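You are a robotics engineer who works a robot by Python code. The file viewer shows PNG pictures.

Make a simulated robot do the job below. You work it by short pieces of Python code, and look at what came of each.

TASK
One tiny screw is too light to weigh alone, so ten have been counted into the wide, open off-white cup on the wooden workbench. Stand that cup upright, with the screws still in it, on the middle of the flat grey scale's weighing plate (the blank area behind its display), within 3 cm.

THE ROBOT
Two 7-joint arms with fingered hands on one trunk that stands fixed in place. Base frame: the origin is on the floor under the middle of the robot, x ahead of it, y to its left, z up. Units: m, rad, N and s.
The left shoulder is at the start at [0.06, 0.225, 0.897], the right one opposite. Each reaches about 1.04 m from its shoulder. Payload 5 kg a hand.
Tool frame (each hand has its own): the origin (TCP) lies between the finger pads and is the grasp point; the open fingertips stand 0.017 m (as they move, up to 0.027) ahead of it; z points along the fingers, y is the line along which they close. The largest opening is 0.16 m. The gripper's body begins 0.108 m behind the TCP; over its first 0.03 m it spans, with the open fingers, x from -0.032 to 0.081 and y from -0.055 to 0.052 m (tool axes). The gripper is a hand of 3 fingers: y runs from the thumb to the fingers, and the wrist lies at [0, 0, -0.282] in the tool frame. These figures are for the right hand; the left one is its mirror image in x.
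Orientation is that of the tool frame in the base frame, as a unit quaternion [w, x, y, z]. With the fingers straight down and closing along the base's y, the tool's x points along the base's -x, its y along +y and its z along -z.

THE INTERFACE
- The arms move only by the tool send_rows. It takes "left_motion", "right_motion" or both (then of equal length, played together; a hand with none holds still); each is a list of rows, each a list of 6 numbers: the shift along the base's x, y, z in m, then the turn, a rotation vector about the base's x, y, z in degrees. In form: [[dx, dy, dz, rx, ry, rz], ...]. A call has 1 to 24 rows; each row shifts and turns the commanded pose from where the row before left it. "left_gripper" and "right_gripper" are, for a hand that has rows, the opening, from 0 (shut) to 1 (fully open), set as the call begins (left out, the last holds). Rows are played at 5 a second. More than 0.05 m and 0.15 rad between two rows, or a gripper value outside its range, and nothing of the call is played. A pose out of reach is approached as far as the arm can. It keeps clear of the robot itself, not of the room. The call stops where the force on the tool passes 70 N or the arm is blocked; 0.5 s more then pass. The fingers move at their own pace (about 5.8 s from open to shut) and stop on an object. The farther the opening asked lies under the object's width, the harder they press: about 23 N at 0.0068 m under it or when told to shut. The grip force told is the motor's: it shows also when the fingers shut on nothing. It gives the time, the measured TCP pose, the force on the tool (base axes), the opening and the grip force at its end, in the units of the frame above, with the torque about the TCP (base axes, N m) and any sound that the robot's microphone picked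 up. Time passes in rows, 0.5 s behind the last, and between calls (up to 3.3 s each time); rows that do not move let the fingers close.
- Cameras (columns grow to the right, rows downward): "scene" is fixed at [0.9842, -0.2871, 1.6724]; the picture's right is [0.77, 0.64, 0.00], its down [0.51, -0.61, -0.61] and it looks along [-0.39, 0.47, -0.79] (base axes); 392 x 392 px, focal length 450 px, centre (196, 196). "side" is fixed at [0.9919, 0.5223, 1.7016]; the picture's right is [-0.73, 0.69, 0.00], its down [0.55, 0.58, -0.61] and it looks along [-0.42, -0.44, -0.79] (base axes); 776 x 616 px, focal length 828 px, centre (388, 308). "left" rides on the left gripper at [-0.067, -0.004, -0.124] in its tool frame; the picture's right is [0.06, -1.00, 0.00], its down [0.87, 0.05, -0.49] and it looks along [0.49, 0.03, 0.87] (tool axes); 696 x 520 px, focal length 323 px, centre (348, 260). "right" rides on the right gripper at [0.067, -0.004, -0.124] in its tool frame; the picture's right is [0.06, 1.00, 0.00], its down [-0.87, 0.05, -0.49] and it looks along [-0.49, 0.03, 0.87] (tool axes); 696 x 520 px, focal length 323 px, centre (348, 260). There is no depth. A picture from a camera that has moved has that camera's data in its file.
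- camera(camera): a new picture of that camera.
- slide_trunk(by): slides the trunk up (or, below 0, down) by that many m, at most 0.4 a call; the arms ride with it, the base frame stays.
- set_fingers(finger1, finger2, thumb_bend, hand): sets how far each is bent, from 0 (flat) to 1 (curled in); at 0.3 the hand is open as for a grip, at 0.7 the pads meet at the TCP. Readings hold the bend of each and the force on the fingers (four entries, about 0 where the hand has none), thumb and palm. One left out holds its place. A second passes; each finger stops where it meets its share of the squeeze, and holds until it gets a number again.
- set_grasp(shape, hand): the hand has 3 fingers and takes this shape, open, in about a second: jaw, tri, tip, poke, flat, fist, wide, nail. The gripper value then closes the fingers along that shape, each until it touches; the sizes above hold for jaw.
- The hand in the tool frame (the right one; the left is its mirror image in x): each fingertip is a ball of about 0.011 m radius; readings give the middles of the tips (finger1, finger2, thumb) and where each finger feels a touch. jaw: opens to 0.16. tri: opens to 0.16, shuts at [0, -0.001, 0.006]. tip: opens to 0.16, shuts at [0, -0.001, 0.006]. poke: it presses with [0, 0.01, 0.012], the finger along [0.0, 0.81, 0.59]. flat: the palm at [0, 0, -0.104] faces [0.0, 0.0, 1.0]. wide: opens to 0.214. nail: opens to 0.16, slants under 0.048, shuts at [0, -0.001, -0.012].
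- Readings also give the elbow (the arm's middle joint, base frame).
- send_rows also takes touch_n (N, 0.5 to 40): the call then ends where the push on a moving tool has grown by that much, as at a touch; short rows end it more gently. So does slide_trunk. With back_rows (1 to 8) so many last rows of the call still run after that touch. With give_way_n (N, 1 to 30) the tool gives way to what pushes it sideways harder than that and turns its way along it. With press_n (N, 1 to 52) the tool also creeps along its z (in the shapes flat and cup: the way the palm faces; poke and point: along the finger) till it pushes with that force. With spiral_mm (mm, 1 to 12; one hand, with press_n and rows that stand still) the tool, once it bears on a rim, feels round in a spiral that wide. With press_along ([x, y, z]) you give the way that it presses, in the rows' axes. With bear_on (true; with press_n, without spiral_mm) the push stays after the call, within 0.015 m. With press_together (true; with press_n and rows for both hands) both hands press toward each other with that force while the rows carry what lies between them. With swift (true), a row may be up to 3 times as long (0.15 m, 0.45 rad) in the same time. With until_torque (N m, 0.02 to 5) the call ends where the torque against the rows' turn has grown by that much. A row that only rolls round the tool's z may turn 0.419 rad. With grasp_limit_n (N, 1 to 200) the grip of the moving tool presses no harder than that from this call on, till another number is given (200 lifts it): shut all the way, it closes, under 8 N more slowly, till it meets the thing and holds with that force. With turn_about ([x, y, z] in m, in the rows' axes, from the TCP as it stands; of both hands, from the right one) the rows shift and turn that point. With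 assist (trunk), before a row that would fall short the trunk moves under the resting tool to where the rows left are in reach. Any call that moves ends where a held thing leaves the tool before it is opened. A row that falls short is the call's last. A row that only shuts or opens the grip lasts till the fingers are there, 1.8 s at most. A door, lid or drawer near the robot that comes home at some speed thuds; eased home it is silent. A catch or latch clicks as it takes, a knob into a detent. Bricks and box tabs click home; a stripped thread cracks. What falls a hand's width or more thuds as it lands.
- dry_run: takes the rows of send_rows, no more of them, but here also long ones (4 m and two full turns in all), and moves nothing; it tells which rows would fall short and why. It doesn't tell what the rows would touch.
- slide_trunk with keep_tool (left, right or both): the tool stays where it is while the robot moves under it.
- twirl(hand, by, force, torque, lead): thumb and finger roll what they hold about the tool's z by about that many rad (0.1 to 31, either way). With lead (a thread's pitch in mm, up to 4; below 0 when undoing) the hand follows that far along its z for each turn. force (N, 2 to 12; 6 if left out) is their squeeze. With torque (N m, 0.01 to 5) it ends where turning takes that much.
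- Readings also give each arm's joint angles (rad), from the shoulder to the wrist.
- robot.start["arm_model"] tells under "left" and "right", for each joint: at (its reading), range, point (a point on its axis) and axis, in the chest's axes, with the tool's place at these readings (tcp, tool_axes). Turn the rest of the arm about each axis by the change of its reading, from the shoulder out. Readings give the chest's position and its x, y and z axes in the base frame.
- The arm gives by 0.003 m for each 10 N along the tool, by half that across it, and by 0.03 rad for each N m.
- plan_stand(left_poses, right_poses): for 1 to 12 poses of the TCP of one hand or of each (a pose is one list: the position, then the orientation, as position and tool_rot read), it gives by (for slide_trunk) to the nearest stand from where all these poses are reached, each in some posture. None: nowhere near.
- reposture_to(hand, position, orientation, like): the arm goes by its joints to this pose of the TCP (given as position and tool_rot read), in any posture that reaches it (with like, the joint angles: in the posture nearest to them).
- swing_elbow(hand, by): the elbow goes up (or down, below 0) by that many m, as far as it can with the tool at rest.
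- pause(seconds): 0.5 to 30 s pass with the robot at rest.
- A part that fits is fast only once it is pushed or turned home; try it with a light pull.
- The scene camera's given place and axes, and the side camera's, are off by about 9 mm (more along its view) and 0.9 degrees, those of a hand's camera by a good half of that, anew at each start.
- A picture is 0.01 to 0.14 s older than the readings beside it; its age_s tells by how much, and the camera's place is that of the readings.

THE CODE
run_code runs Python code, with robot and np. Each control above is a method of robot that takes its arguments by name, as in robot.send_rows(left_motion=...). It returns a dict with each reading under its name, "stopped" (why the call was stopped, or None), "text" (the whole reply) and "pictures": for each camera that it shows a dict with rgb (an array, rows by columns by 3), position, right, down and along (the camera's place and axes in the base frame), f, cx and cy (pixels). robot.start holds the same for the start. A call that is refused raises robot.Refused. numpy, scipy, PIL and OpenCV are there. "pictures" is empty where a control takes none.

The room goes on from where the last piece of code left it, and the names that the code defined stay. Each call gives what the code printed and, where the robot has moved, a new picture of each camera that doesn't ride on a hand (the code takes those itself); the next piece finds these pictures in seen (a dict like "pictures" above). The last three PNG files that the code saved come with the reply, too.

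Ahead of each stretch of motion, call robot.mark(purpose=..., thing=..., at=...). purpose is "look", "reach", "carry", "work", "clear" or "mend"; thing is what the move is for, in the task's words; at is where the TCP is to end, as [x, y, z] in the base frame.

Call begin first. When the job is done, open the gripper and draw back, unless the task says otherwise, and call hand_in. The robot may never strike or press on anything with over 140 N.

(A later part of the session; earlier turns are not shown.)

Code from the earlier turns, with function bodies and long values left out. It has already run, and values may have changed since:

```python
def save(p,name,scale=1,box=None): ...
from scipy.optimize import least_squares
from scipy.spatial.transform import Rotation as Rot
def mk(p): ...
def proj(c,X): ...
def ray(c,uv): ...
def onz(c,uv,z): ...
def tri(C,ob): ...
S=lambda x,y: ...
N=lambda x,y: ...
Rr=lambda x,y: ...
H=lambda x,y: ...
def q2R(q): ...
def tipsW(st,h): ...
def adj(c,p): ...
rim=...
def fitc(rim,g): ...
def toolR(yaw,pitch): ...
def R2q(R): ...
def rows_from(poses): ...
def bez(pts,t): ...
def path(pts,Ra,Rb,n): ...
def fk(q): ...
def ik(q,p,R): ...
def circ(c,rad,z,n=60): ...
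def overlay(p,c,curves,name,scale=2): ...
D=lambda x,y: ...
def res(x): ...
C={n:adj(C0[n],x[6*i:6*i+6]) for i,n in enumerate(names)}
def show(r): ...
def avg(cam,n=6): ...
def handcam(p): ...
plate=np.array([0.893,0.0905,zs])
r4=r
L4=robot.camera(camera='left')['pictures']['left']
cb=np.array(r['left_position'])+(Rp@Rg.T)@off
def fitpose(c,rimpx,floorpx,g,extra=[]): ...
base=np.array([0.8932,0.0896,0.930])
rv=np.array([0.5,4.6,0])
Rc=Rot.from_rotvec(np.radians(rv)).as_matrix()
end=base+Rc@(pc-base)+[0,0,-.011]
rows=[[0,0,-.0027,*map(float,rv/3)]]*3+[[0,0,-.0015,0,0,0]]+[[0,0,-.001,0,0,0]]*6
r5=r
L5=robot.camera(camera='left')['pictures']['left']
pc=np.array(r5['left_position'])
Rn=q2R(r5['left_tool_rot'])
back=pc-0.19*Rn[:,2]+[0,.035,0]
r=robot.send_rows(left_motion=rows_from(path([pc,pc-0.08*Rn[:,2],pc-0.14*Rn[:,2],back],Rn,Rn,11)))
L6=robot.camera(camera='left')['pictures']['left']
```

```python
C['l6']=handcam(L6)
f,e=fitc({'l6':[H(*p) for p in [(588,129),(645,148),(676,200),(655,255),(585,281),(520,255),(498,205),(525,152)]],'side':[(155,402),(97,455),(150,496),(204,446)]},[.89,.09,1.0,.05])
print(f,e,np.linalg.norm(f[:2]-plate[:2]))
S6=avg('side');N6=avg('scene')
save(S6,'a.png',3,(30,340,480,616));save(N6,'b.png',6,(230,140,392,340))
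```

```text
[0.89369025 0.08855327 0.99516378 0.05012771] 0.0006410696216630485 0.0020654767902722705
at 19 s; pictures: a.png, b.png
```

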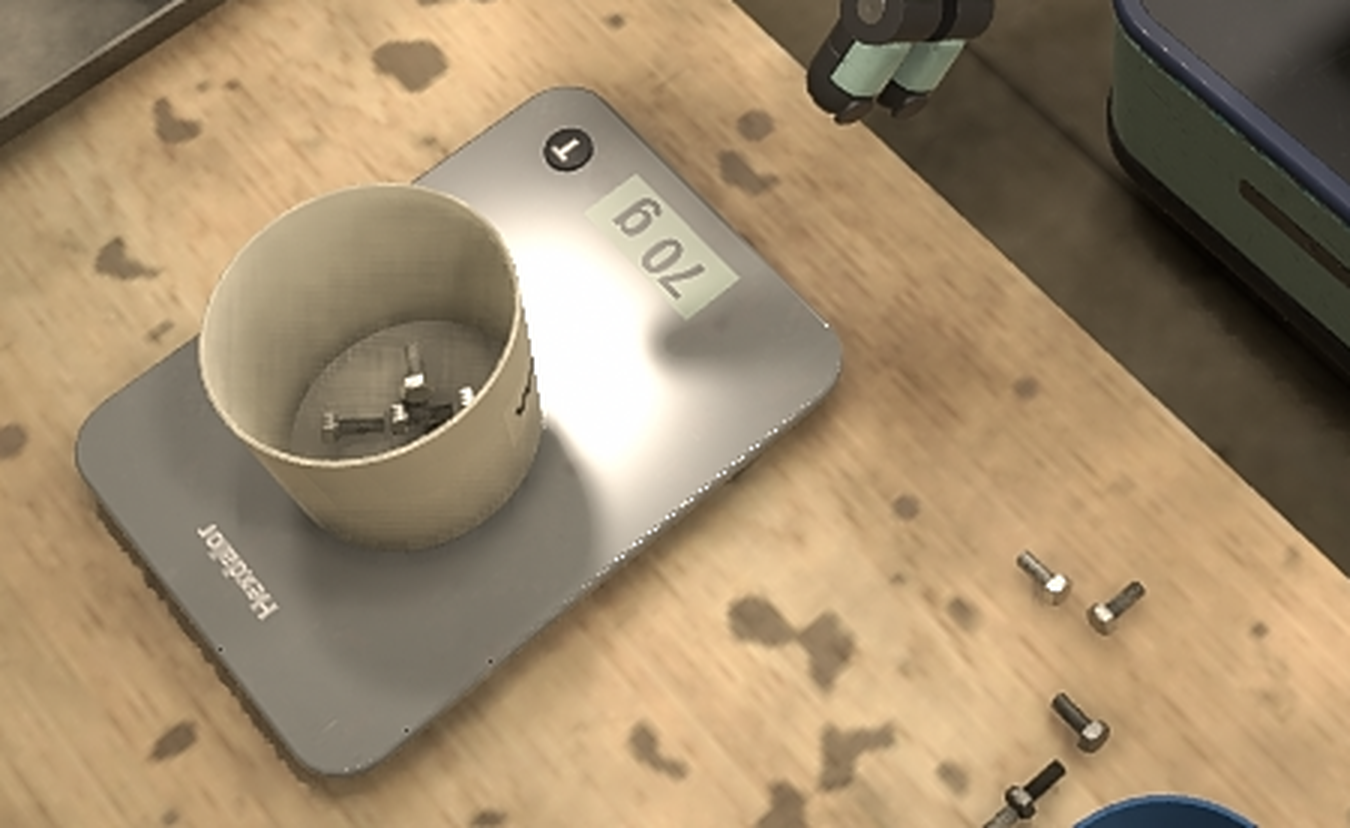

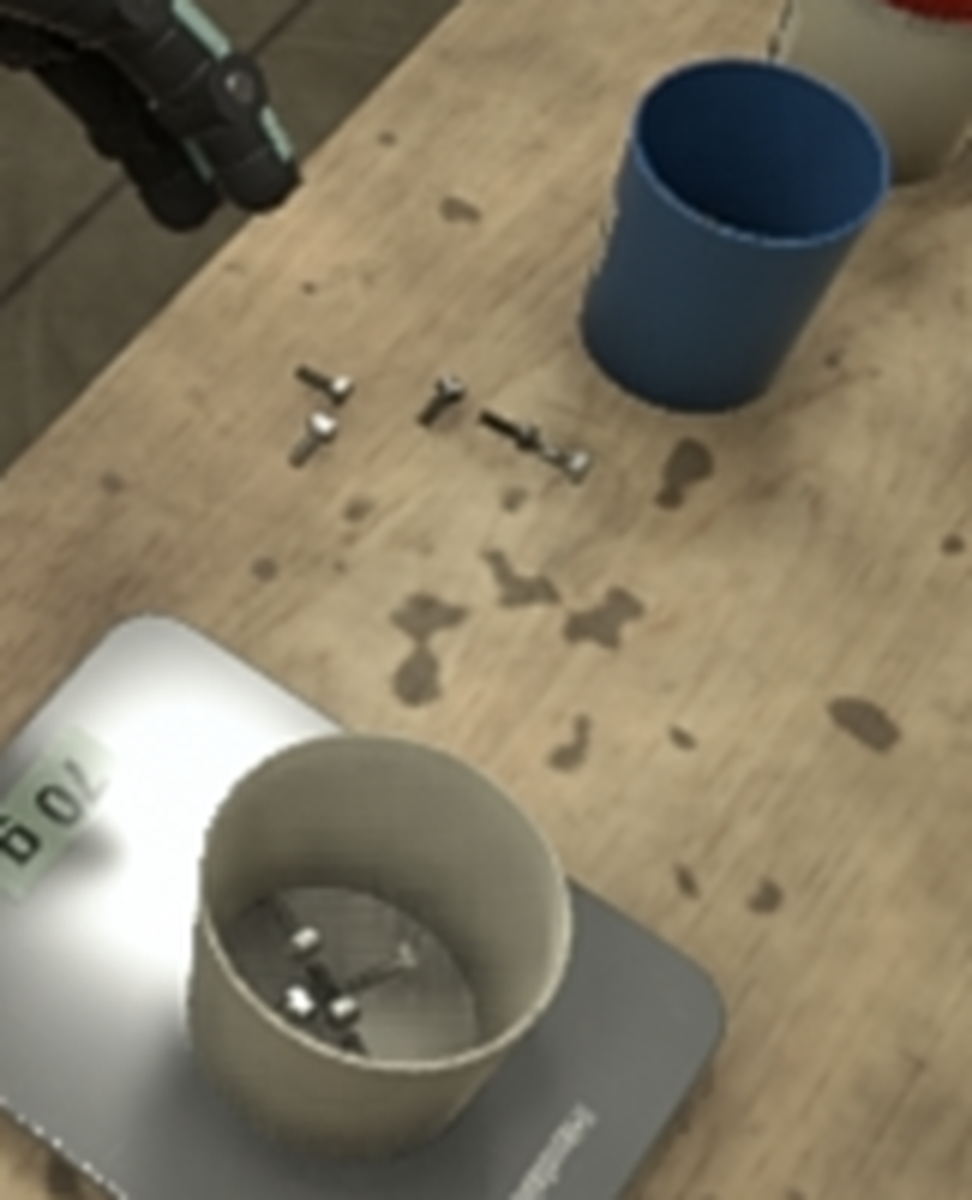

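Request:
hand_in()

```text
Handed in.
```

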